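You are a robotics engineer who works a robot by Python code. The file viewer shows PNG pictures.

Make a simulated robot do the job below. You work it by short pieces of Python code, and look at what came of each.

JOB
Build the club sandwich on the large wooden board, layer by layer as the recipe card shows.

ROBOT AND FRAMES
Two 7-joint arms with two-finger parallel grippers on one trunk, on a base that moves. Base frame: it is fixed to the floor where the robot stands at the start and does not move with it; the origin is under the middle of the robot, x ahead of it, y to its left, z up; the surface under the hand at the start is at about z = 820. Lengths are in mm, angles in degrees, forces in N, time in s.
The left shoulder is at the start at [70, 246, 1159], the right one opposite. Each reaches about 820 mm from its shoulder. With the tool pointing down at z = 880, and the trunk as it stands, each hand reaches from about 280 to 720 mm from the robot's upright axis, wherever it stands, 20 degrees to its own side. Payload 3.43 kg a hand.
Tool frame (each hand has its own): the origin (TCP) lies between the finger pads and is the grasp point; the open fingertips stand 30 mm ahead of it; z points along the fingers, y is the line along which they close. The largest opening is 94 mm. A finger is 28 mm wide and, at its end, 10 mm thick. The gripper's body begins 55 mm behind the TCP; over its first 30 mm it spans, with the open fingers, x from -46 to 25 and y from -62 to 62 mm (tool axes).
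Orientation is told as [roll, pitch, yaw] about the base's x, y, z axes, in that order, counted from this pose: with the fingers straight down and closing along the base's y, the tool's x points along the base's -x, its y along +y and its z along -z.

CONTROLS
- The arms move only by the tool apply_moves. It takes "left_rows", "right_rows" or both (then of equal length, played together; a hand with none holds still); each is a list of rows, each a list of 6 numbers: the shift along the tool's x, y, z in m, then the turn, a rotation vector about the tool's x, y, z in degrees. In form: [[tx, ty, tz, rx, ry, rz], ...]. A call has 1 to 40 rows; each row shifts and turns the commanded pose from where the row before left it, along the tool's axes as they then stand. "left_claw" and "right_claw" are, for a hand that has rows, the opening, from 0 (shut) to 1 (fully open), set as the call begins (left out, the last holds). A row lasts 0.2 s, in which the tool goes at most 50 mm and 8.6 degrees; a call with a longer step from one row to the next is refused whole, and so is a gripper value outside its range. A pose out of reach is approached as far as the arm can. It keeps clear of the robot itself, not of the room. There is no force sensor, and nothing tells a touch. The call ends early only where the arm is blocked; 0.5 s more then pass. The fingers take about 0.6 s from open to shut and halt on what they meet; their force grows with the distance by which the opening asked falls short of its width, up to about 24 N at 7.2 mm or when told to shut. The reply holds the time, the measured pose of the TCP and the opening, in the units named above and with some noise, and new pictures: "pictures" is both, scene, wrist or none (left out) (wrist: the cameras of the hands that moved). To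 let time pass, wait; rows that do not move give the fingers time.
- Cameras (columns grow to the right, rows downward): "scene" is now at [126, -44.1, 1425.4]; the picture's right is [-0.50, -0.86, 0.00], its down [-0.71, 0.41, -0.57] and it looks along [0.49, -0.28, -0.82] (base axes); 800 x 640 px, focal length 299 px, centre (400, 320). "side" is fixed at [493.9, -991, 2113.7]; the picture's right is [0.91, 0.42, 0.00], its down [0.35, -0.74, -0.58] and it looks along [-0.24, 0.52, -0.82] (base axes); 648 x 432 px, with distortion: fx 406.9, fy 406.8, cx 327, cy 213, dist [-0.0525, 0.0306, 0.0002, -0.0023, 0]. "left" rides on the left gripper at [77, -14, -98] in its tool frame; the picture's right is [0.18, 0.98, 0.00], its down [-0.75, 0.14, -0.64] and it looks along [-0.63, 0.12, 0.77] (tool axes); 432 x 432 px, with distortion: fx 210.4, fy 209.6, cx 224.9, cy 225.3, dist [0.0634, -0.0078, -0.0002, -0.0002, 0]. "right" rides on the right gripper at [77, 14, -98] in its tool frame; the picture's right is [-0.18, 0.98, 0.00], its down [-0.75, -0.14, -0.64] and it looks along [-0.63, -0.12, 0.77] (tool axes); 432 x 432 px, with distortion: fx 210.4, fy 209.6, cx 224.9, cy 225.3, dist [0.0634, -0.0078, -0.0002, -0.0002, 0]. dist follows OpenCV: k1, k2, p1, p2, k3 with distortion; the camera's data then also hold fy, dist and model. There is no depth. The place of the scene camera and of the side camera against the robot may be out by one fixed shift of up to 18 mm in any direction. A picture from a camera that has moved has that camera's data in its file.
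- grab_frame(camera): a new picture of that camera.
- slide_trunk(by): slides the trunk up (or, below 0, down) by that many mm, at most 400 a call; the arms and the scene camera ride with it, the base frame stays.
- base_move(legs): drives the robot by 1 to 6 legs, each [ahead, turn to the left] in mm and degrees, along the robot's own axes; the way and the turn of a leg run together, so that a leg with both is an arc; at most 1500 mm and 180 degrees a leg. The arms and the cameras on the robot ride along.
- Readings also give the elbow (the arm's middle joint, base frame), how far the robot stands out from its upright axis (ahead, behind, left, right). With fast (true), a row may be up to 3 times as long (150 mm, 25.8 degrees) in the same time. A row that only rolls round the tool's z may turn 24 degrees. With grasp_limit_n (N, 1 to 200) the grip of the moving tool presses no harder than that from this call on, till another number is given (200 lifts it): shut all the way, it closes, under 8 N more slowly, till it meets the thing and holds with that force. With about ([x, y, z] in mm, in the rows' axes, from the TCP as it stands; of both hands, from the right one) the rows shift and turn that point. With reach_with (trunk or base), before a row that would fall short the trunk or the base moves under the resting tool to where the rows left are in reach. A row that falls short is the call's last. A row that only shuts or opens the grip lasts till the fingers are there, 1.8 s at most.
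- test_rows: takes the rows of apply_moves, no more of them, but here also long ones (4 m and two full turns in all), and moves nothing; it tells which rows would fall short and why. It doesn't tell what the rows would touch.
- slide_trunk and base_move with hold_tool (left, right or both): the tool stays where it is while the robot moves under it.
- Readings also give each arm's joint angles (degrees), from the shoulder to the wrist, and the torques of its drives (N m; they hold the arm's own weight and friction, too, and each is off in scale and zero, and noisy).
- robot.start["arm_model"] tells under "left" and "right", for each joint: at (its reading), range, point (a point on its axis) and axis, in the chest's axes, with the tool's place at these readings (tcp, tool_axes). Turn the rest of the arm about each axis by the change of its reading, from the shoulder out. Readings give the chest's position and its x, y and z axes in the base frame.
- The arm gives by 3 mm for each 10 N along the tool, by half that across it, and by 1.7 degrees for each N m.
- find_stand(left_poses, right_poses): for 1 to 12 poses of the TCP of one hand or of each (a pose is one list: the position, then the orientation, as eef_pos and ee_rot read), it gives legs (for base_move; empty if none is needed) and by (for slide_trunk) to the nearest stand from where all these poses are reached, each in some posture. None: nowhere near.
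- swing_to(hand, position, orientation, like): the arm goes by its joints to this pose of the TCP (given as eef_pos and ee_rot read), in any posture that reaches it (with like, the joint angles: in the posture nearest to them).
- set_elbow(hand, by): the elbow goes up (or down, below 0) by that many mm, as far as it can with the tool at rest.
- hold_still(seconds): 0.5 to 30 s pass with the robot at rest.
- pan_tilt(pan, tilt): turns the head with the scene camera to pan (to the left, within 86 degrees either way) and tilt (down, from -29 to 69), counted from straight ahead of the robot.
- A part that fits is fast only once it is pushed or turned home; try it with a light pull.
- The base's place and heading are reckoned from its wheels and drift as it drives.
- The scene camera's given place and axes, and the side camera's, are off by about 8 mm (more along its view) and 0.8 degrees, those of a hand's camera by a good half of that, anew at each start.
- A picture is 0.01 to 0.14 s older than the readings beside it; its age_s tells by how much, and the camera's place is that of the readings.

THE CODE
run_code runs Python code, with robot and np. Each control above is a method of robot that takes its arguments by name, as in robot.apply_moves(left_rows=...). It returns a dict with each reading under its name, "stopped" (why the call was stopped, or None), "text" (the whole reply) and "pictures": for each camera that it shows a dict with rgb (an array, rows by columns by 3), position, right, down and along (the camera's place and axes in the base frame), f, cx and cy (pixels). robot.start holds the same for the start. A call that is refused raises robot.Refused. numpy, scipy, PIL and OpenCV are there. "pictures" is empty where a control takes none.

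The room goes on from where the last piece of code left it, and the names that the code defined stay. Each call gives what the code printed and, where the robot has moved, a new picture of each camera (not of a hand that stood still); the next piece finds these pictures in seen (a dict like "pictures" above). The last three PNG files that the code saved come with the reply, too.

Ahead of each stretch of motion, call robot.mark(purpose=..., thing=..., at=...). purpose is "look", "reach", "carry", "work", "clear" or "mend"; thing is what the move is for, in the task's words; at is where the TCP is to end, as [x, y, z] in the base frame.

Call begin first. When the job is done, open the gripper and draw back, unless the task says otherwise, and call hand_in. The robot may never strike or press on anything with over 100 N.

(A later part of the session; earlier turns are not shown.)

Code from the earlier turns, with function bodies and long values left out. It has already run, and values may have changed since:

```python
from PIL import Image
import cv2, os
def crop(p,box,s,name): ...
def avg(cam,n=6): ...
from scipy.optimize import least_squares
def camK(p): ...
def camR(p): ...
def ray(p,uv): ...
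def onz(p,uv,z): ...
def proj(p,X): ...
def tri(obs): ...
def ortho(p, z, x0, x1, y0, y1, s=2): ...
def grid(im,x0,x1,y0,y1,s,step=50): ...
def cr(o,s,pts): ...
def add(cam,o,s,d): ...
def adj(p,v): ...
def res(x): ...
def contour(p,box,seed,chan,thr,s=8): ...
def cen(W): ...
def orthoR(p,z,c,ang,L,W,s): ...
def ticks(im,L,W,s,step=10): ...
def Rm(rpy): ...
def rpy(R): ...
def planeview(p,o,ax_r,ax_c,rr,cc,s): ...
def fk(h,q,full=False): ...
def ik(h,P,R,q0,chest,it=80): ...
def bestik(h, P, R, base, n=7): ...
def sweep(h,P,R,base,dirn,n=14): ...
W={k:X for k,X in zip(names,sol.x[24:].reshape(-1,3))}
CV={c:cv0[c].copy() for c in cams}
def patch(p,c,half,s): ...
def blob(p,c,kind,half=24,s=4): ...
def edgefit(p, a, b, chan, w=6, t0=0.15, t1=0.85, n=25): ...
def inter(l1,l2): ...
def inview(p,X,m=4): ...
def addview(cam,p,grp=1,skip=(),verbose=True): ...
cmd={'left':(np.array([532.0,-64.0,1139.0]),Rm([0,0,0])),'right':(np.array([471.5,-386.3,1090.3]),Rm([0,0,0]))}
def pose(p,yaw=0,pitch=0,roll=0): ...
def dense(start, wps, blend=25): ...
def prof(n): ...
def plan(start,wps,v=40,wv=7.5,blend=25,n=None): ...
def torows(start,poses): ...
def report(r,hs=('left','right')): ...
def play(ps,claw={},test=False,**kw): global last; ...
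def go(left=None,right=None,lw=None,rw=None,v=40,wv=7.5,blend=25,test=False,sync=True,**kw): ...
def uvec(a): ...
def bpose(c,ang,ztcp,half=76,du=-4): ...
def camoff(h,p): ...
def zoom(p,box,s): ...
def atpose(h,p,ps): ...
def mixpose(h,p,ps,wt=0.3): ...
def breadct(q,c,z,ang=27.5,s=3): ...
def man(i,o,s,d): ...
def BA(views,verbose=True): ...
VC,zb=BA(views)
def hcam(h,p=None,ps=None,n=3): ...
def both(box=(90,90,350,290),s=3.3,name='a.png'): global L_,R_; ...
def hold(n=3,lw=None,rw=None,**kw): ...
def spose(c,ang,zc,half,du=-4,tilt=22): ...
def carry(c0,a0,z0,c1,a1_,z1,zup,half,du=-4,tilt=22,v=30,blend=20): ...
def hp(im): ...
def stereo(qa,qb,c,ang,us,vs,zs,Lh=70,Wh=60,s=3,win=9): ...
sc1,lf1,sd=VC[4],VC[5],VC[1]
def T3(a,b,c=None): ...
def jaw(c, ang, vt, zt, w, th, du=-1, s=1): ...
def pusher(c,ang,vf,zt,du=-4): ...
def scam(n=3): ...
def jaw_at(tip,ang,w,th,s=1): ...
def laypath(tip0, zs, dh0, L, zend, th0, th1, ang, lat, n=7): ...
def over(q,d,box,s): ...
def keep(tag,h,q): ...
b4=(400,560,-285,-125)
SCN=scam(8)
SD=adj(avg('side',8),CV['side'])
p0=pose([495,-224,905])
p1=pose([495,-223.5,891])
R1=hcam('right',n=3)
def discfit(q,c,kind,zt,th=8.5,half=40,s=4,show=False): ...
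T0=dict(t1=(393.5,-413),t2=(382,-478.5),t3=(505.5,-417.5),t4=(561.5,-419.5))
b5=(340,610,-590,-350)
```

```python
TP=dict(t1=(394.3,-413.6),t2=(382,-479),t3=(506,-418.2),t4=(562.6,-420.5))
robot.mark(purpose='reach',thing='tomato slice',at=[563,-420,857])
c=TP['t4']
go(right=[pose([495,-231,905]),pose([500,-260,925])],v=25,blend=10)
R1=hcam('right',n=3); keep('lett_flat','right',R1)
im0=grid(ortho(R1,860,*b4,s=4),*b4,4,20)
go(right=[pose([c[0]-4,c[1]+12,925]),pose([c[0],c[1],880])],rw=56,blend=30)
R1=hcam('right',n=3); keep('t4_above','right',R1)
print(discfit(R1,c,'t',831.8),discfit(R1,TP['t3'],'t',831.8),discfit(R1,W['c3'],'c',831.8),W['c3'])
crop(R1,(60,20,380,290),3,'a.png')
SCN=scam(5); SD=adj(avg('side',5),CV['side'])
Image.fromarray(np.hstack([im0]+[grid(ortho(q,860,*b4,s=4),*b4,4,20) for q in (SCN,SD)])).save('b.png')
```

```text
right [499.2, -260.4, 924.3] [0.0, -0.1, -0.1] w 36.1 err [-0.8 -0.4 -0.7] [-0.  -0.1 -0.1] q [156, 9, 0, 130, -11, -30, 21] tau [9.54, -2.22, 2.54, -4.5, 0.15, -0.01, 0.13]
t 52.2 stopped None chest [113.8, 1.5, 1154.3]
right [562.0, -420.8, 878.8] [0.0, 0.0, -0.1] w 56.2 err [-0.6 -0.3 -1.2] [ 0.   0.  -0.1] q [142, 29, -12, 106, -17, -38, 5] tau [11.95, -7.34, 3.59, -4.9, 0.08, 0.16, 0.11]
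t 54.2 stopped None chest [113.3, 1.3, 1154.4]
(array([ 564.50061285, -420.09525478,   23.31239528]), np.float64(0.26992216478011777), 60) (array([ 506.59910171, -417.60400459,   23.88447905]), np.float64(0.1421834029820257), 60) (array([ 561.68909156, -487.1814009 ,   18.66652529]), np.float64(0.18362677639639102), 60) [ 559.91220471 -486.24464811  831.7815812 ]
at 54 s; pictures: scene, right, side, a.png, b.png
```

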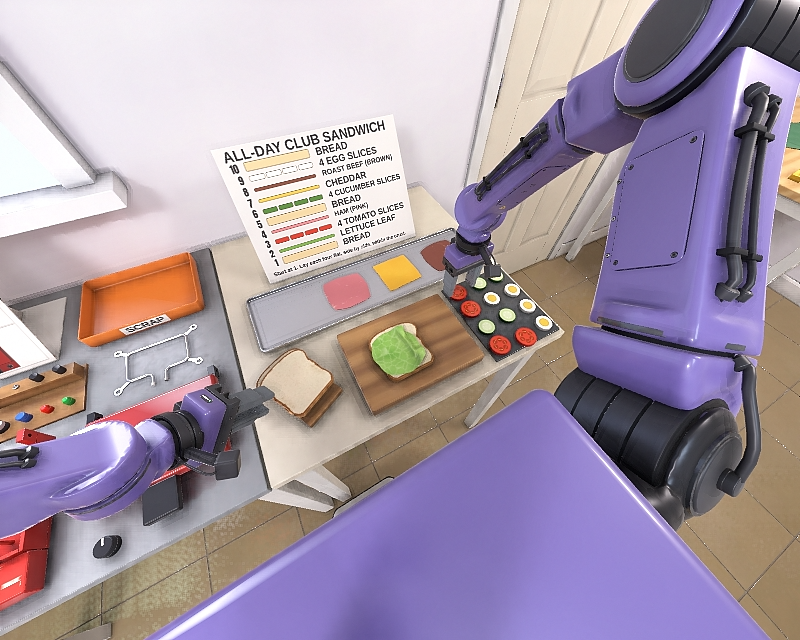

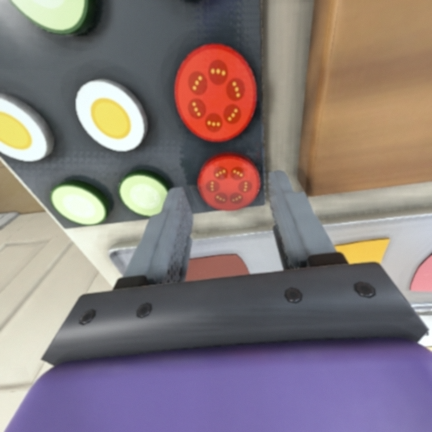

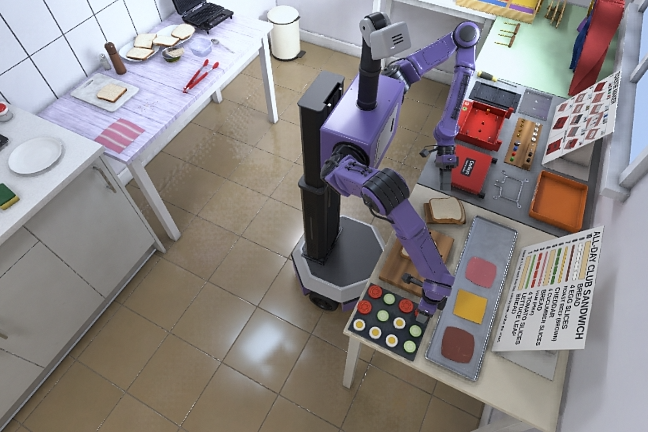

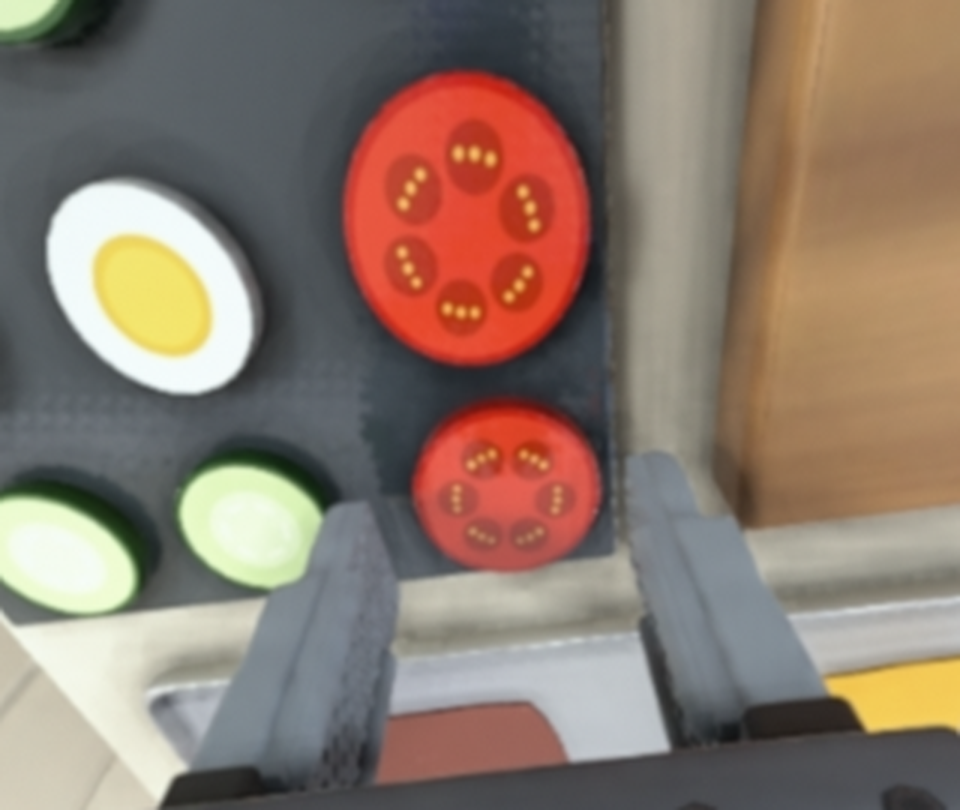

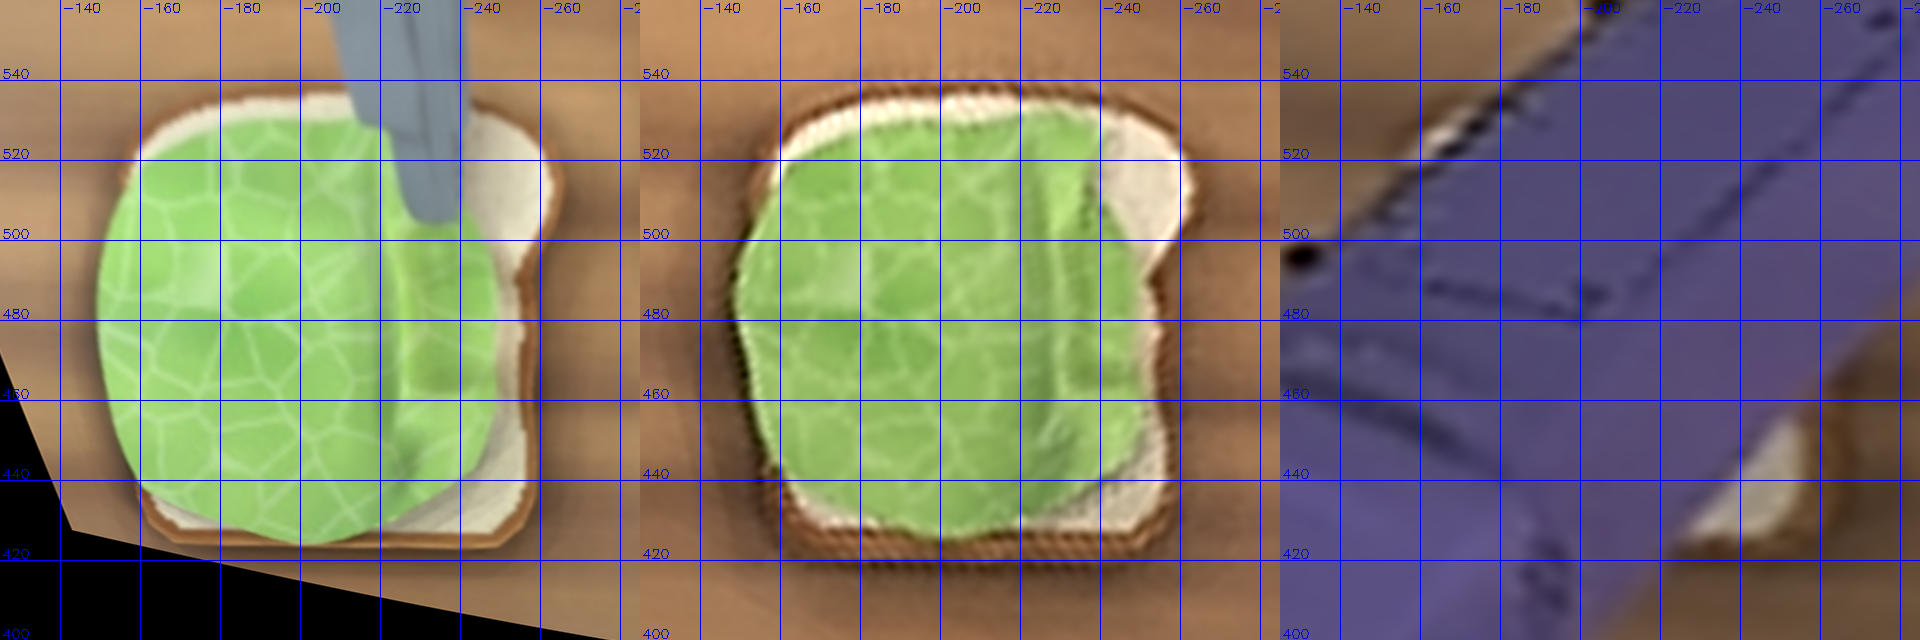

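```python
c=(563.2,-420.3)
robot.mark(purpose='reach',thing='tomato slice',at=[563,-420,857])
go(right=[pose([c[0],c[1],857.3])],v=12)
r=play({'right':[cmd['right']]},{'right':0},grasp_limit_n=4)
R1=hcam('right',n=3); crop(R1,(100,60,380,290),3,'a.png')
robot.mark(purpose='carry',thing='tomato slice',at=[508,-231,894])
go(right=[pose([c[0],c[1],880])],v=14)
R1=hcam('right',n=3); crop(R1,(100,60,380,290),3,'b.png')
print(discfit(R1,c,'t',833+22.7))
```

```text
right [561.6, -418.1, 855.9] [0.0, 0.0, -0.1] w 56.2 err [-1.6  2.2 -1.4] [ 0.   0.  -0.1] q [138, 29, -11, 104, -18, -35, 5] tau [12.81, -6.76, 2.92, -4.24, 0.0, 0.09, 0.09]
t 55.0 stopped None chest [113.8, 1.3, 1154.4]
right [563.6, -420.2, 857.0] [0.0, 0.0, -0.1] w 46.2 err [ 0.4  0.1 -0.3] [ 0.   0.  -0.1] q [138, 29, -11, 104, -18, -35, 5] tau [12.38, -5.71, 3.03, -4.69, 0.08, 0.06, 0.08]
t 56.1 stopped None chest [113.5, 1.4, 1154.4]
right [563.8, -418.4, 879.6] [0.0, 0.0, -0.1] w 46.2 err [ 0.6  1.9 -0.4] [ 0.   0.  -0.1] q [142, 28, -12, 106, -17, -38, 5] tau [12.74, -6.58, 2.71, -4.54, -0.01, 0.09, 0.07]
t 57.0 stopped None chest [113.5, 1.4, 1154.4]
(array([ 563.04833146, -420.63015535,   22.94240621]), np.float64(0.12234338187551863), 60)
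at 57 s; pictures: scene, right, side, a.png, b.png
```

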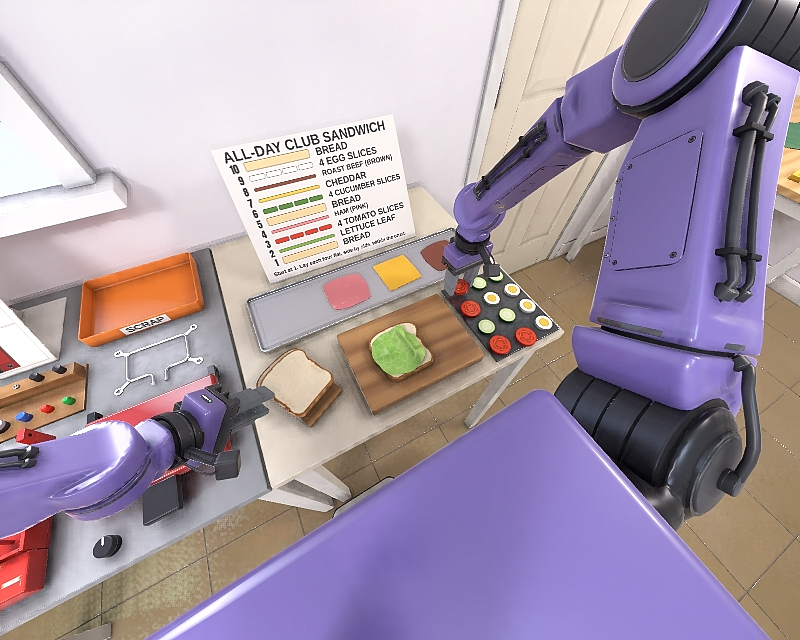

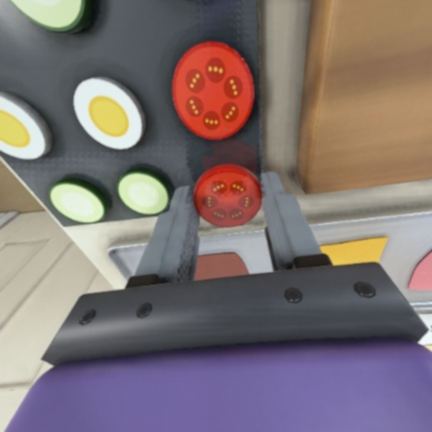

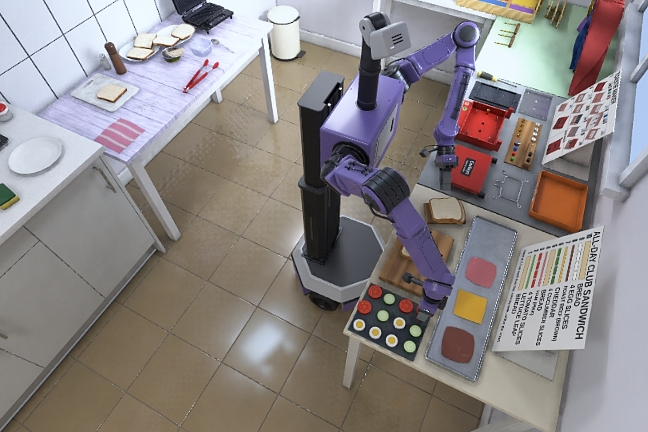

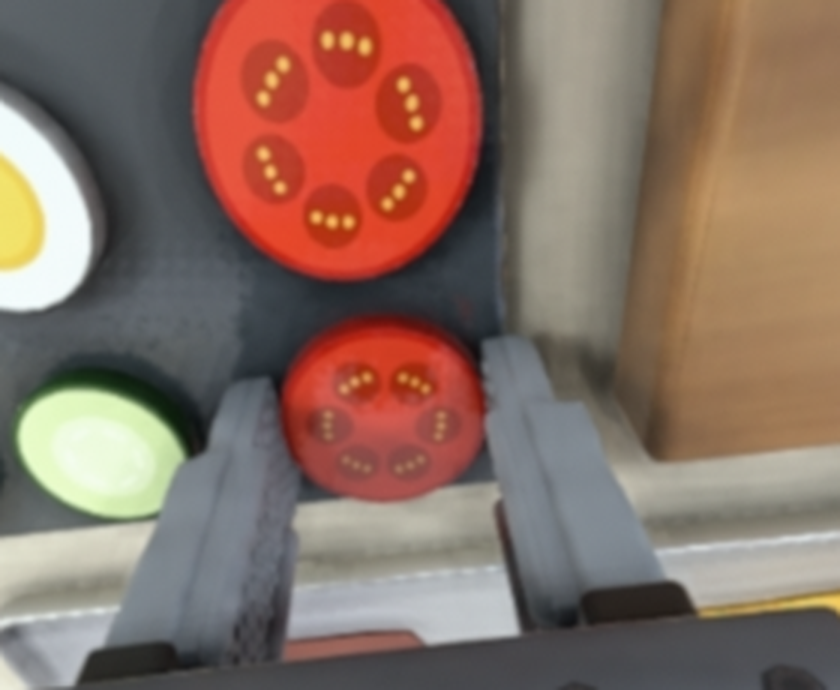

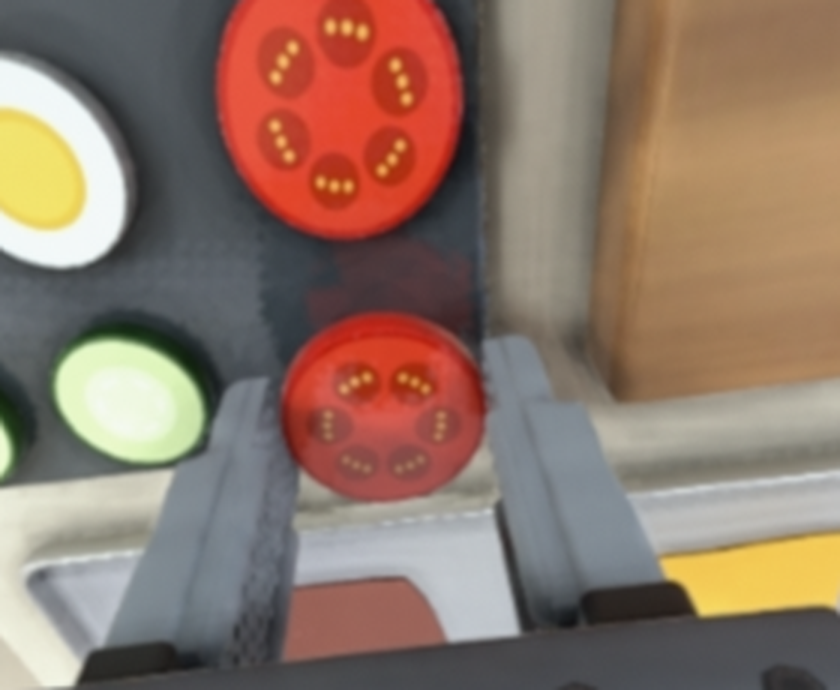

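```python
d=(507.5,-231.2)
robot.mark(purpose='carry',thing='tomato slice',at=[d[0],d[1],893])
p0=pose([d[0],d[1],908]); p1=pose([d[0],d[1],893])
play({'right':plan(cmd['right'],[pose([558,-405,922]),pose([d[0]+2,d[1]-8,926]),p0],v=40,blend=25)+plan(p0,[p1],n=3)})
R1=hcam('right',n=3); crop(R1,(100,20,400,290),3.4,'a.png')
SCN=scam(); crop(SCN,(350,300,455,400),9,'b.png')
```

```text
right [509.3, -229.6, 894.0] [0.0, 0.0, -0.1] w 46.2 err [1.8 1.6 1. ] [ 0.   0.  -0.1] q [148, 5, 4, 127, -11, -25, 24] tau [9.94, -1.26, 1.78, -3.25, 0.02, 0.07, 0.09]
t 59.6 stopped None chest [113.4, 1.5, 1154.5]
at 61 s; pictures: scene, right, side, a.png, b.png
```

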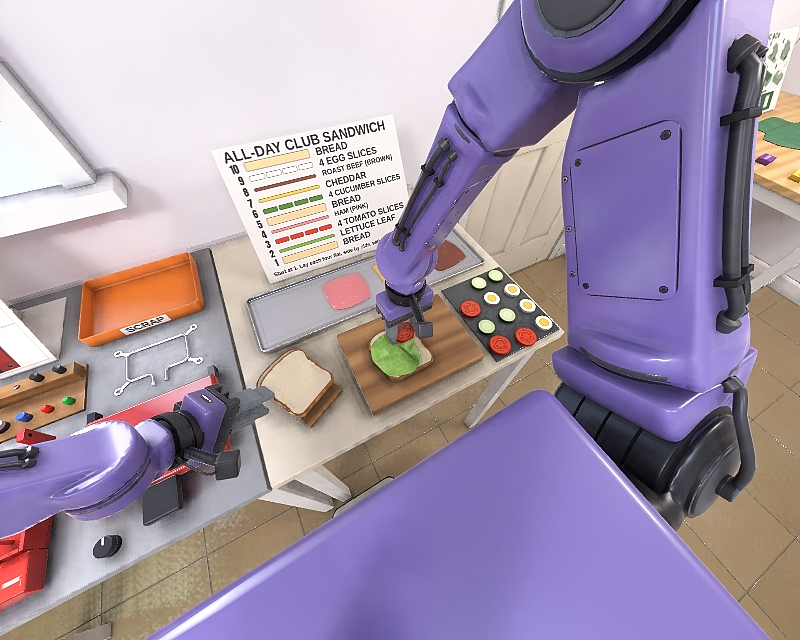

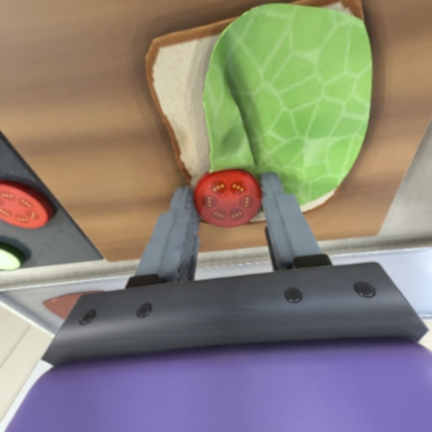

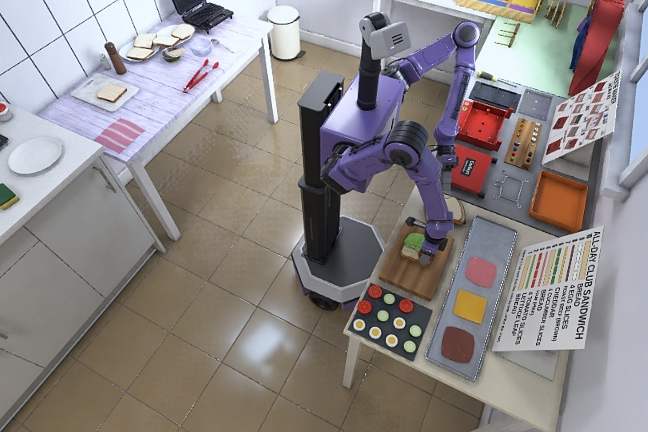

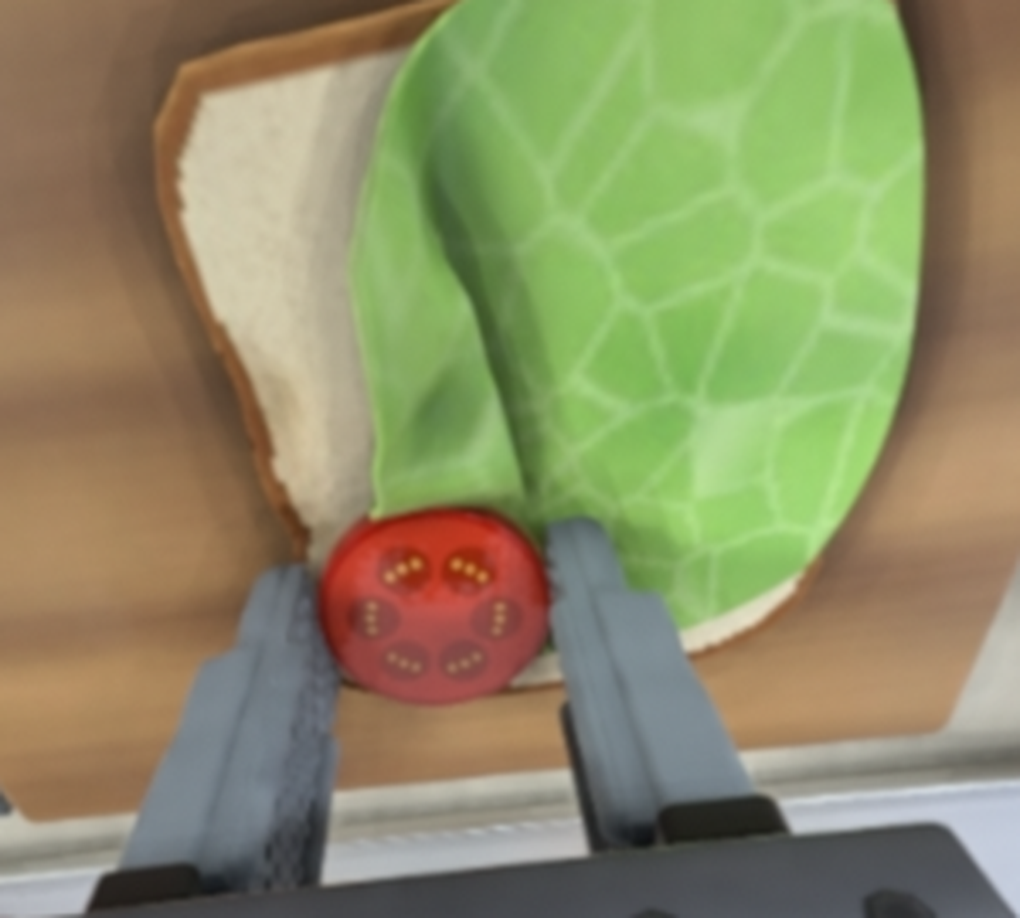

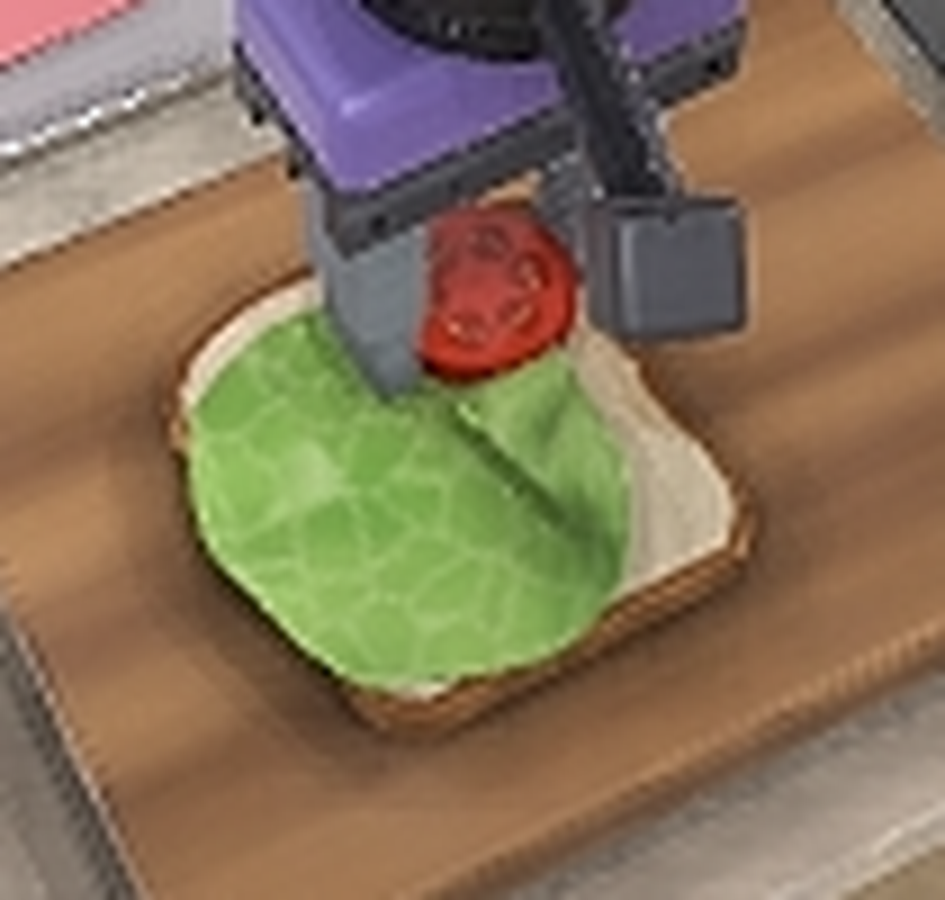

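```python
stereo(R1,SCN,(481,-206),0,[0,-10,-20,-30,-40],[10,0,-8,-14,-20,-26],np.arange(850,895,1.0),win=7)
robot.mark(purpose='clear',thing='tomato slice',at=[508,-260,925])
play({'right':[cmd['right']]},{'right':54},grasp_limit_n=200)
go(right=[pose([d[0],d[1],915]),pose([d[0],d[1]-25,932])],v=22,blend=10)
R1=hcam('right',n=4); crop(R1,(150,20,400,260),4,'a.png')
SCN=scam(5); crop(SCN,(350,300,455,400),9,'b.png')
print(); stereo(R1,SCN,(481,-206),0,[35,25,15,0,-10,-20,-30,-40],[10,0,-8,-14,-20,-26,-34],np.arange(850,895,1.0),win=7)
SD=adj(avg('side',5),CV['side']); crop(SD,(392,225,447,275),18,'c.png')
```

```text
u 0 ['862(0.2)', '866(0.6)', '864(0.6)', '877(0.7)', '858(0.6)', '859(0.6)']
u -10 ['863(0.6)', '865(0.5)', '867(0.9)', '894(0.8)', '857(0.8)', '881(0.5)']
u -20 ['861(0.4)', '878(0.3)', '868(0.8)', '870(0.8)', '865(0.8)', '887(0.5)']
u -30 ['863(0.5)', '877(0.4)', '869(0.6)', '870(0.4)', '880(0.4)', '857(0.3)']
u -40 ['850(0.6)', '862(0.5)', '881(0.2)', '880(0.5)', '878(0.0)', '887(0.1)']
right [508.6, -231.1, 893.0] [0.0, 0.0, -0.1] w 54.0 err [1.1 0.1 0. ] [ 0.   0.  -0.1] q [148, 5, 4, 127, -11, -25, 24] tau [10.3, -0.37, 1.9, -3.91, 0.09, 0.14, 0.05]
t 61.4 stopped None chest [113.4, 1.4, 1154.4]
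right [507.2, -257.1, 931.8] [0.2, -0.1, 0.0] w 54.0 err [-0.3 -0.9 -0.2] [ 0.2 -0.1  0. ] q [156, 9, 1, 129, -10, -32, 22] tau [10.59, -1.46, 1.75, -4.33, 0.01, -0.05, 0.07]
t 62.6 stopped None chest [113.5, 1.4, 1154.4]

u 35 ['878(0.7)', '863(0.7)', '879(0.5)', '853(0.4)', '868(0.7)', '868(0.4)', '887(0.4)']
u 25 ['861(0.6)', '863(0.7)', '868(0.5)', '872(0.7)', '872(0.6)', '871(0.6)', '867(0.7)']
u 15 ['861(0.7)', '864(0.3)', '868(0.8)', '871(0.7)', '869(0.9)', '868(0.8)', '868(0.7)']
u 0 ['862(0.7)', '891(0.4)', '869(0.9)', '869(0.6)', '875(0.6)', '873(0.8)', '861(0.2)']
u -10 ['862(0.7)', '874(0.7)', '870(0.9)', '870(0.9)', '870(0.4)', '875(0.8)', '891(0.4)']
u -20 ['861(0.6)', '873(0.6)', '869(0.8)', '869(0.9)', '876(0.6)', '889(0.6)', '872(0.3)']
u -30 ['862(0.7)', '861(0.5)', '868(0.7)', '869(0.6)', '873(0.5)', '878(0.6)', '872(0.4)']
u -40 ['854(0.7)', '862(0.5)', '890(0.4)', '874(0.4)', '874(0.3)', '851(0.4)', '874(0.4)']
at 63 s; pictures: scene, right, side, a.png, b.png, c.png
```

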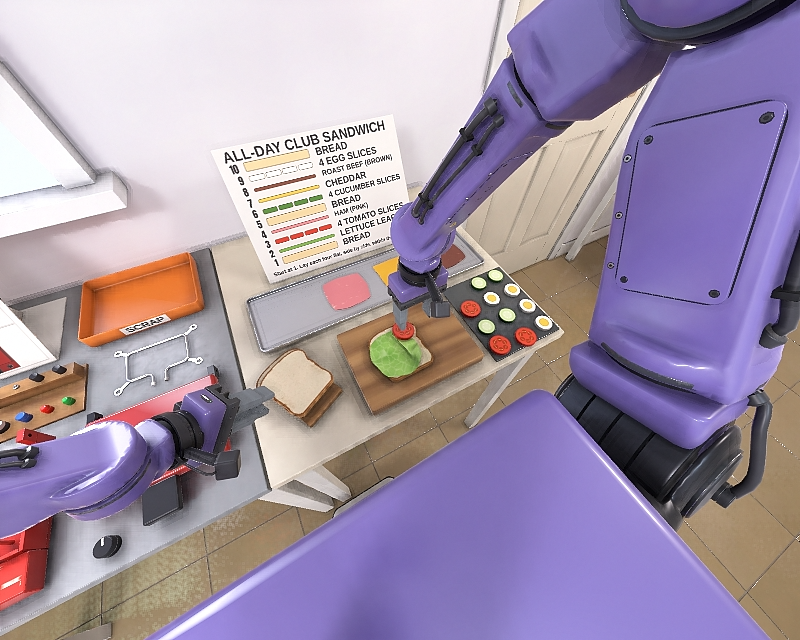

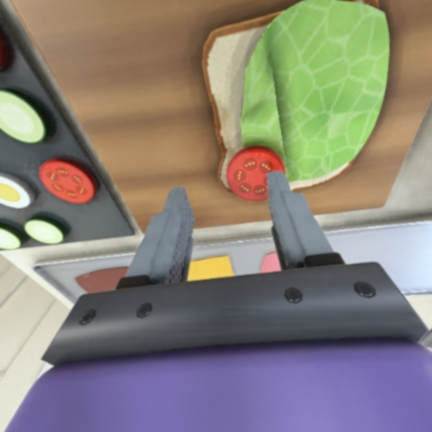

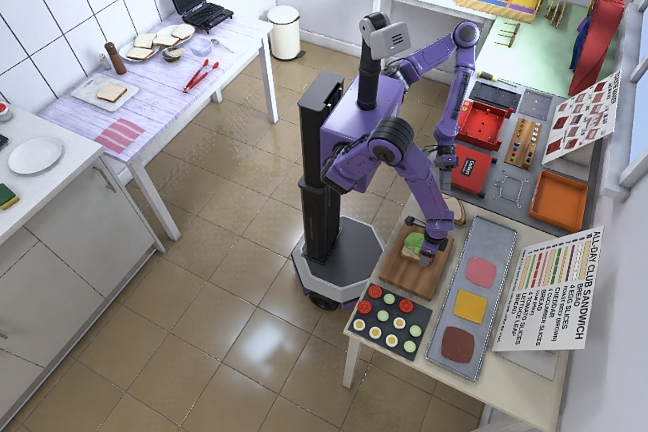

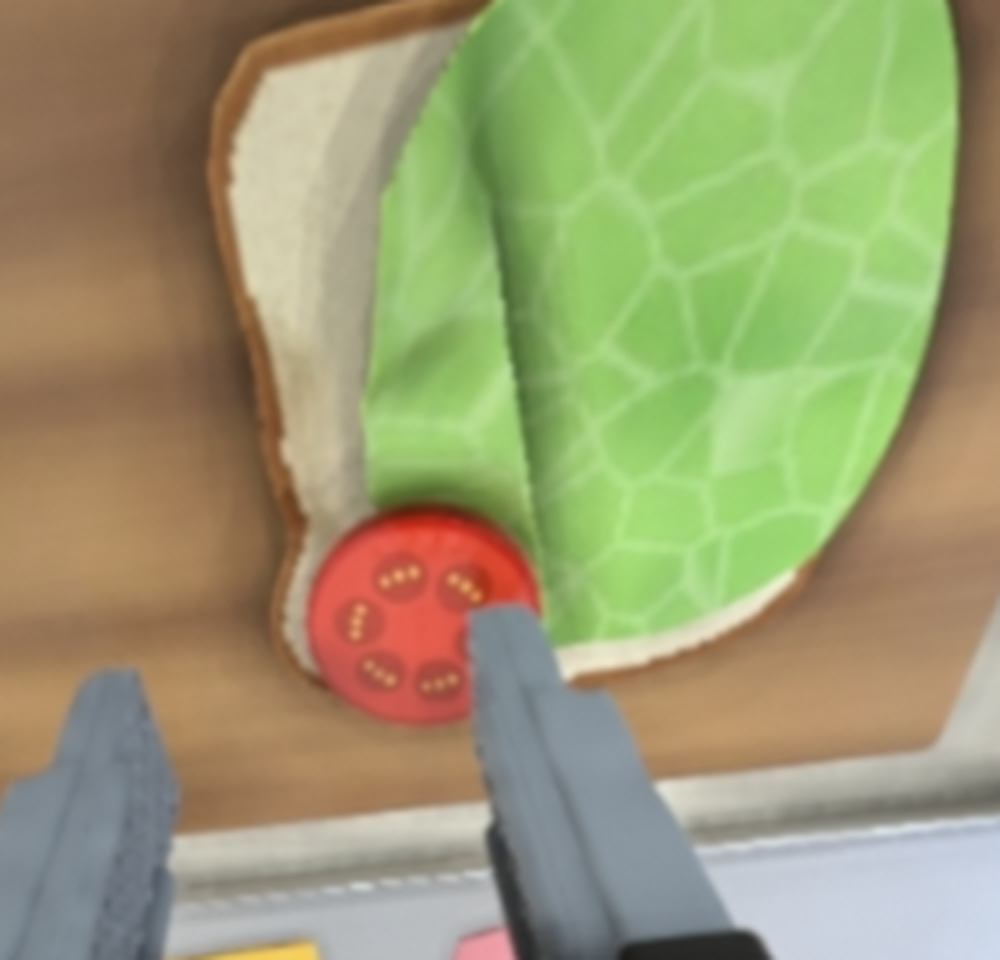

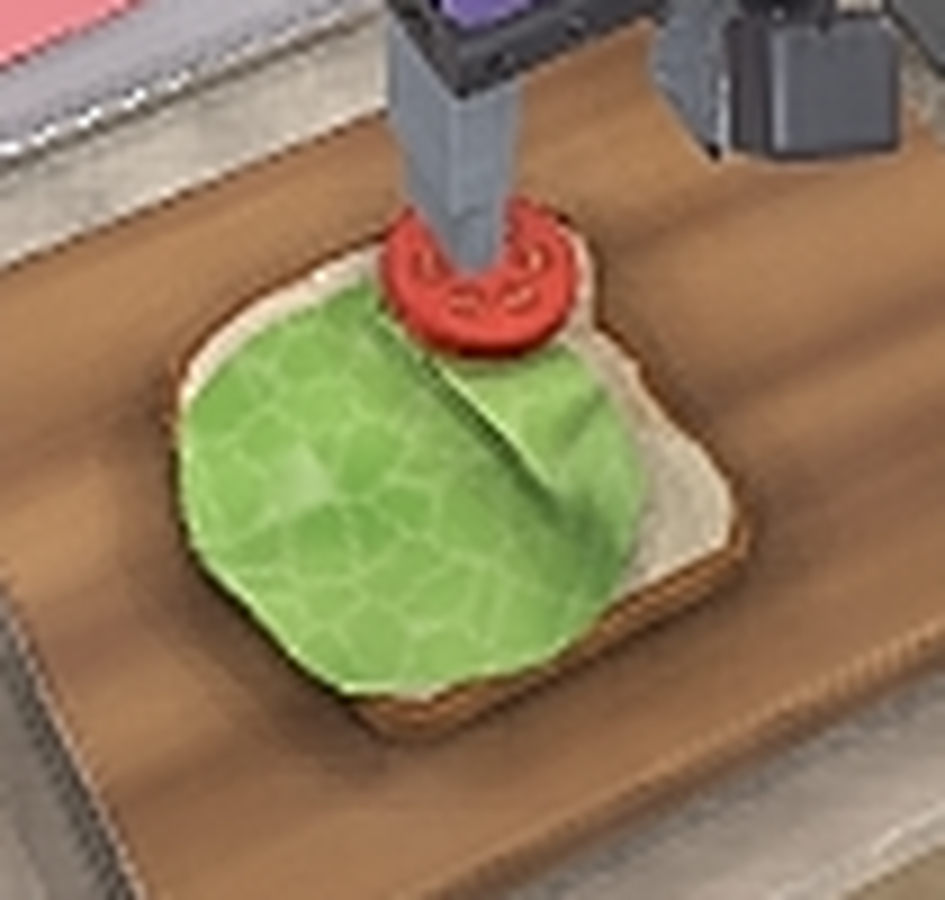

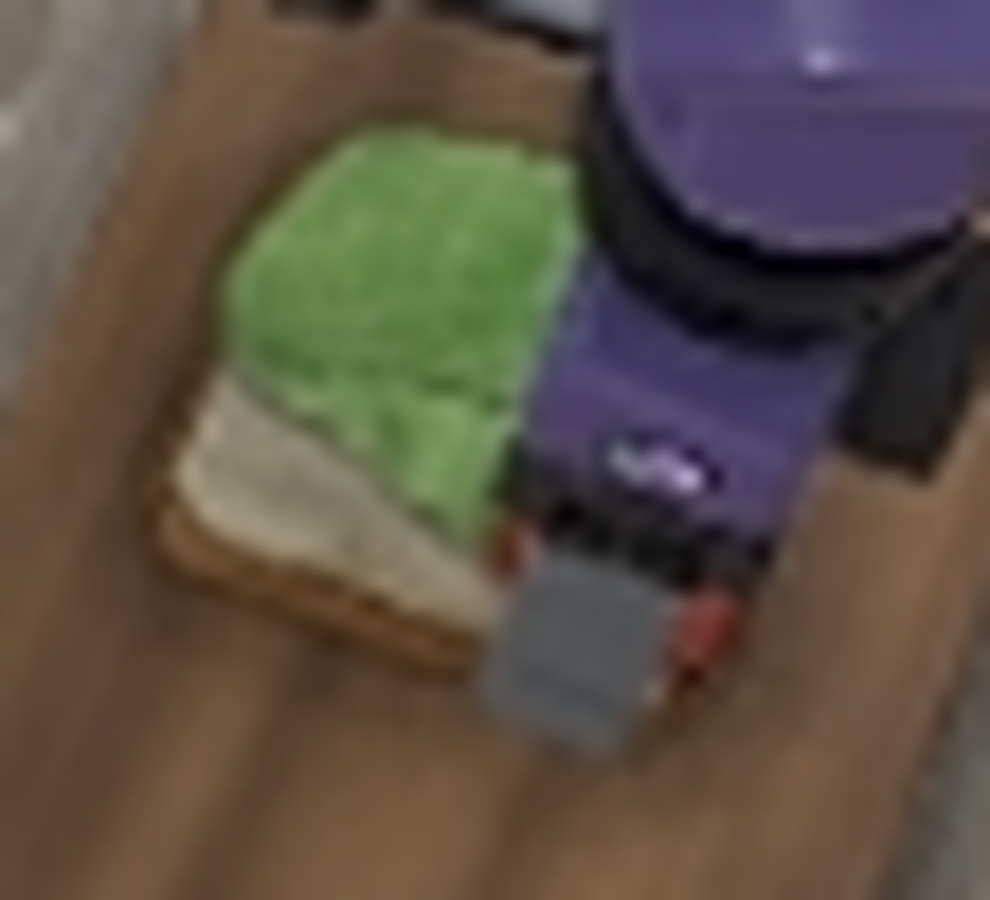

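```python
Image.fromarray(np.hstack([grid(ortho(q,861,*b4,s=4),*b4,4,10) for q in (R1,SCN,SD)])).save('a.png')
Image.fromarray(np.hstack([grid(ortho(q,872,*b4,s=4),*b4,4,10) for q in (R1,SCN,SD)])).save('b.png')
def garea(q,z,b,s=2):
    im=ortho(q,z,*b,s=s).astype(int); return ((im[...,1]-im[...,0]>8)&(im[...,1]-im[...,2]>35)).sum()/s/s
print(garea(sc1,823.6,(640,780,-110,25)),garea(SCN,861,b4))
```

```text
9535.5 7662.75
at 63 s; pictures: a.png, b.png
```

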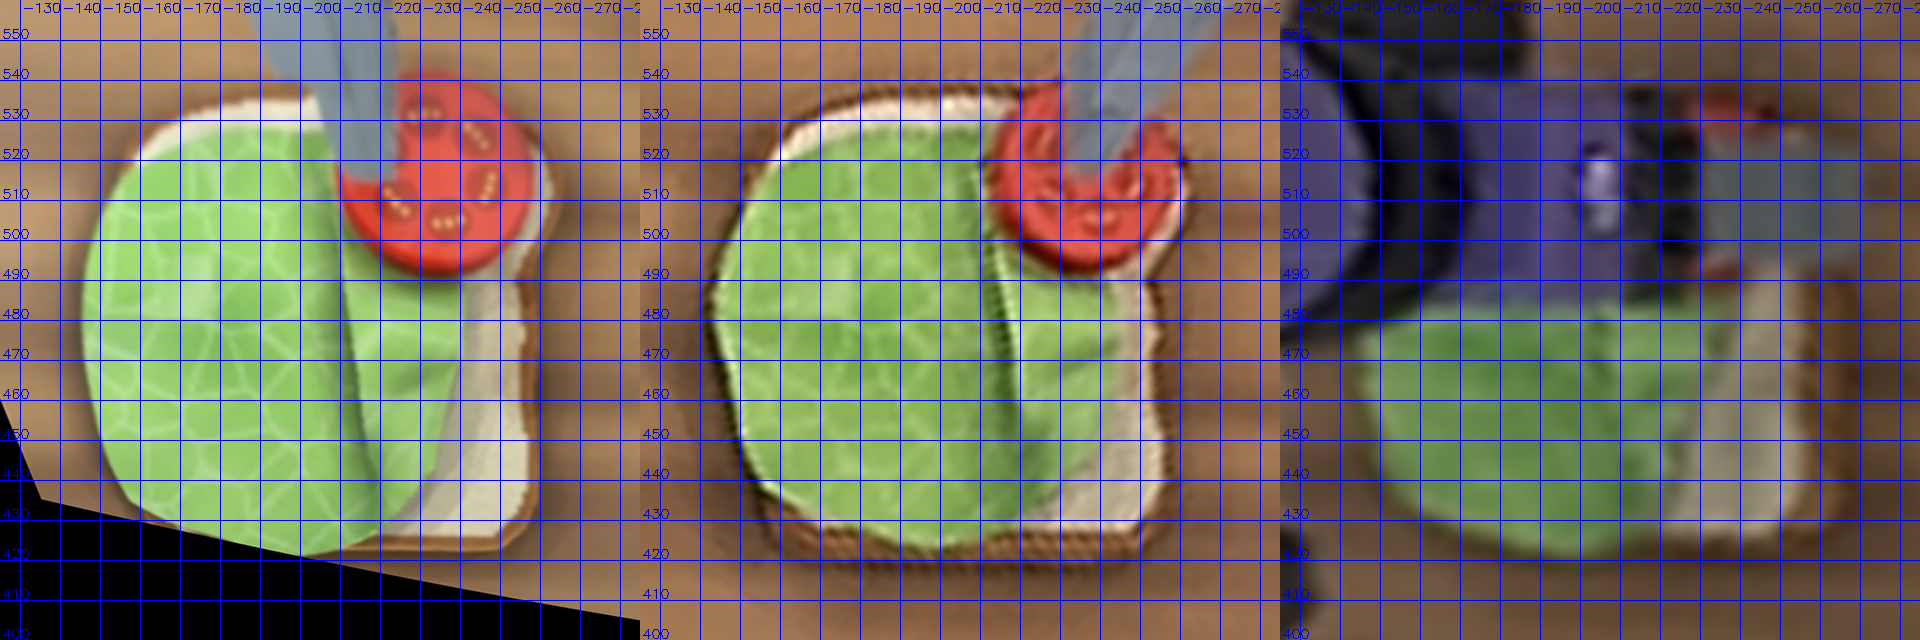

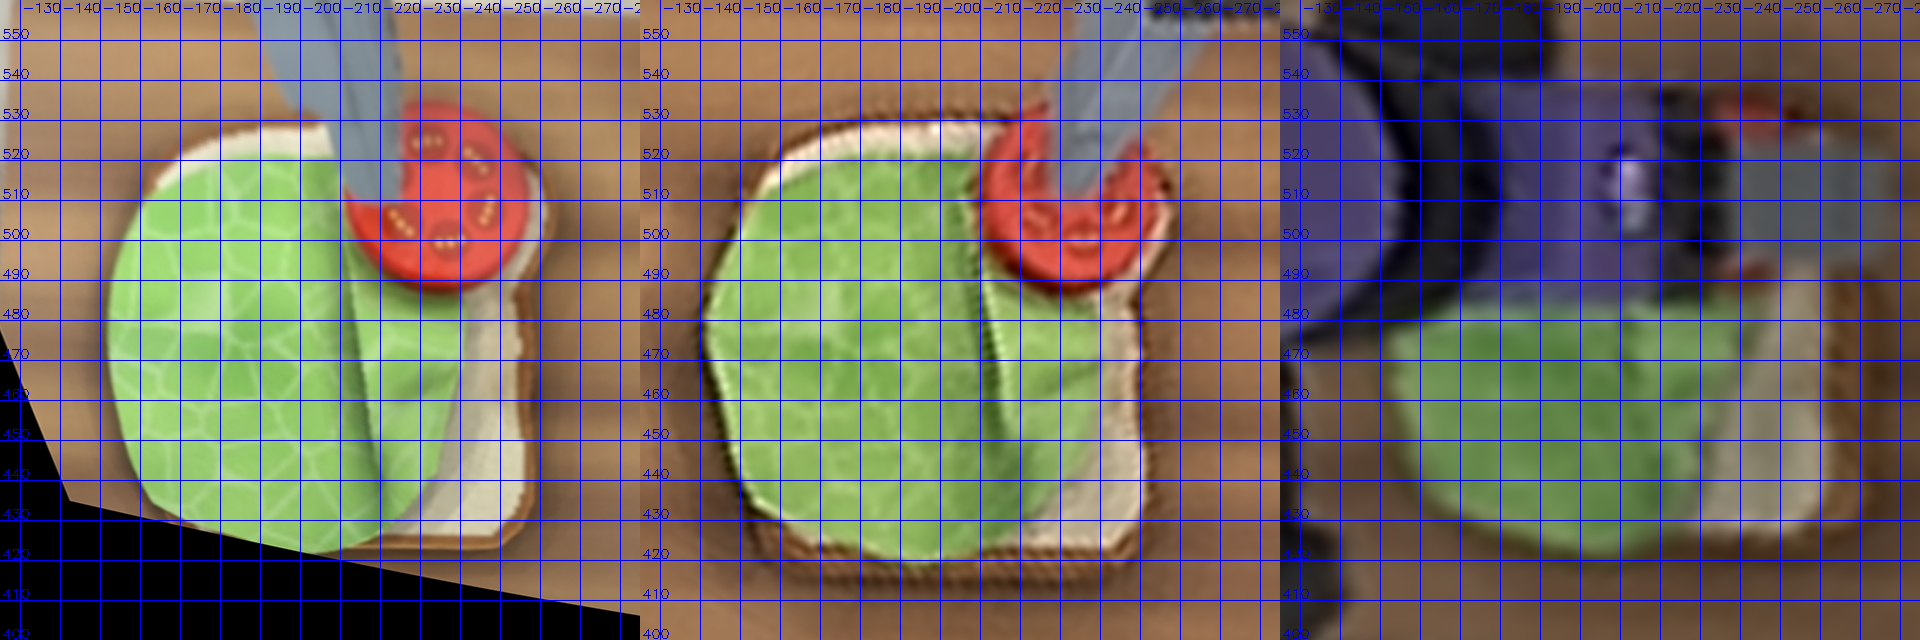

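```python
robot.mark(purpose='mend',thing='lettuce leaf',at=[468,-216,892])
xs=468
p0=pose([xs,-192,908],roll=-2.5); p1=pose([xs,-192,891.6],roll=-2.5)
play({'right':plan(cmd['right'],[pose([xs+4,-198,925],roll=-2),p0],v=30,blend=15)+plan(p0,[p1],n=3)},{'right':2},grasp_limit_n=200)
R1=hcam('right',n=2); crop(R1,(130,40,380,260),3,'a.png')
for k,w in enumerate([12,22,32,42]):
    play({'right':[pose([xs,-192-(w-2)/2-0.75*(k+1),891.6+w/2*0.044],roll=-2.5)]},{'right':w})
    if k==1: crop(hcam('right',n=2),(130,40,380,260),3,'b.png')
R1=hcam('right',n=3); crop(R1,(130,40,380,260),4,'c.png')
```

```text
right [468.6, -191.2, 892.6] [-2.5, 0.1, -0.1] w 1.3 err [0.6 0.8 1. ] [ 0.   0.1 -0.1] q [151, -5, 11, 134, -8, -21, 30] tau [9.02, 1.55, 0.71, -3.26, 0.0, 0.13, 0.06]
t 64.3 stopped None chest [113.5, 1.6, 1154.5]
right [468.6, -195.1, 892.4] [-2.5, -0.1, 0.0] w 12.0 err [0.6 2.7 0.5] [ 0.  -0.1  0. ] q [151, -4, 11, 134, -8, -20, 29] tau [8.78, 1.39, 0.45, -3.2, -0.03, -0.11, 0.09]
t 65.2 stopped None chest [113.3, 1.9, 1154.4]
right [468.5, -201.8, 892.6] [-2.3, 0.1, 0.0] w 21.7 err [0.5 1.7 0.5] [ 0.2  0.1 -0. ] q [151, -3, 10, 135, -9, -20, 28] tau [9.53, 0.55, 0.94, -3.23, 0.04, -0.07, 0.12]
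t 66.0 stopped None chest [113.3, 1.8, 1154.4]
right [468.3, -208.2, 892.0] [-2.3, 0.1, 0.0] w 31.6 err [ 0.3  1.1 -0.3] [ 0.2  0.1 -0. ] q [151, -2, 8, 135, -9, -20, 28] tau [9.3, 0.59, 0.22, -2.78, -0.07, -0.03, 0.06]
t 67.0 stopped None chest [113.4, 1.7, 1154.5]
right [468.8, -213.7, 892.7] [-2.3, 0.0, -0.1] w 41.9 err [0.8 1.3 0.2] [ 0.2 -0.  -0.1] q [152, -2, 8, 135, -10, -20, 27] tau [9.58, 0.18, 1.0, -3.21, 0.01, 0.0, 0.12]
t 67.9 stopped None chest [113.4, 1.9, 1154.4]
at 68 s; pictures: scene, right, side, a.png, b.png, c.png
```

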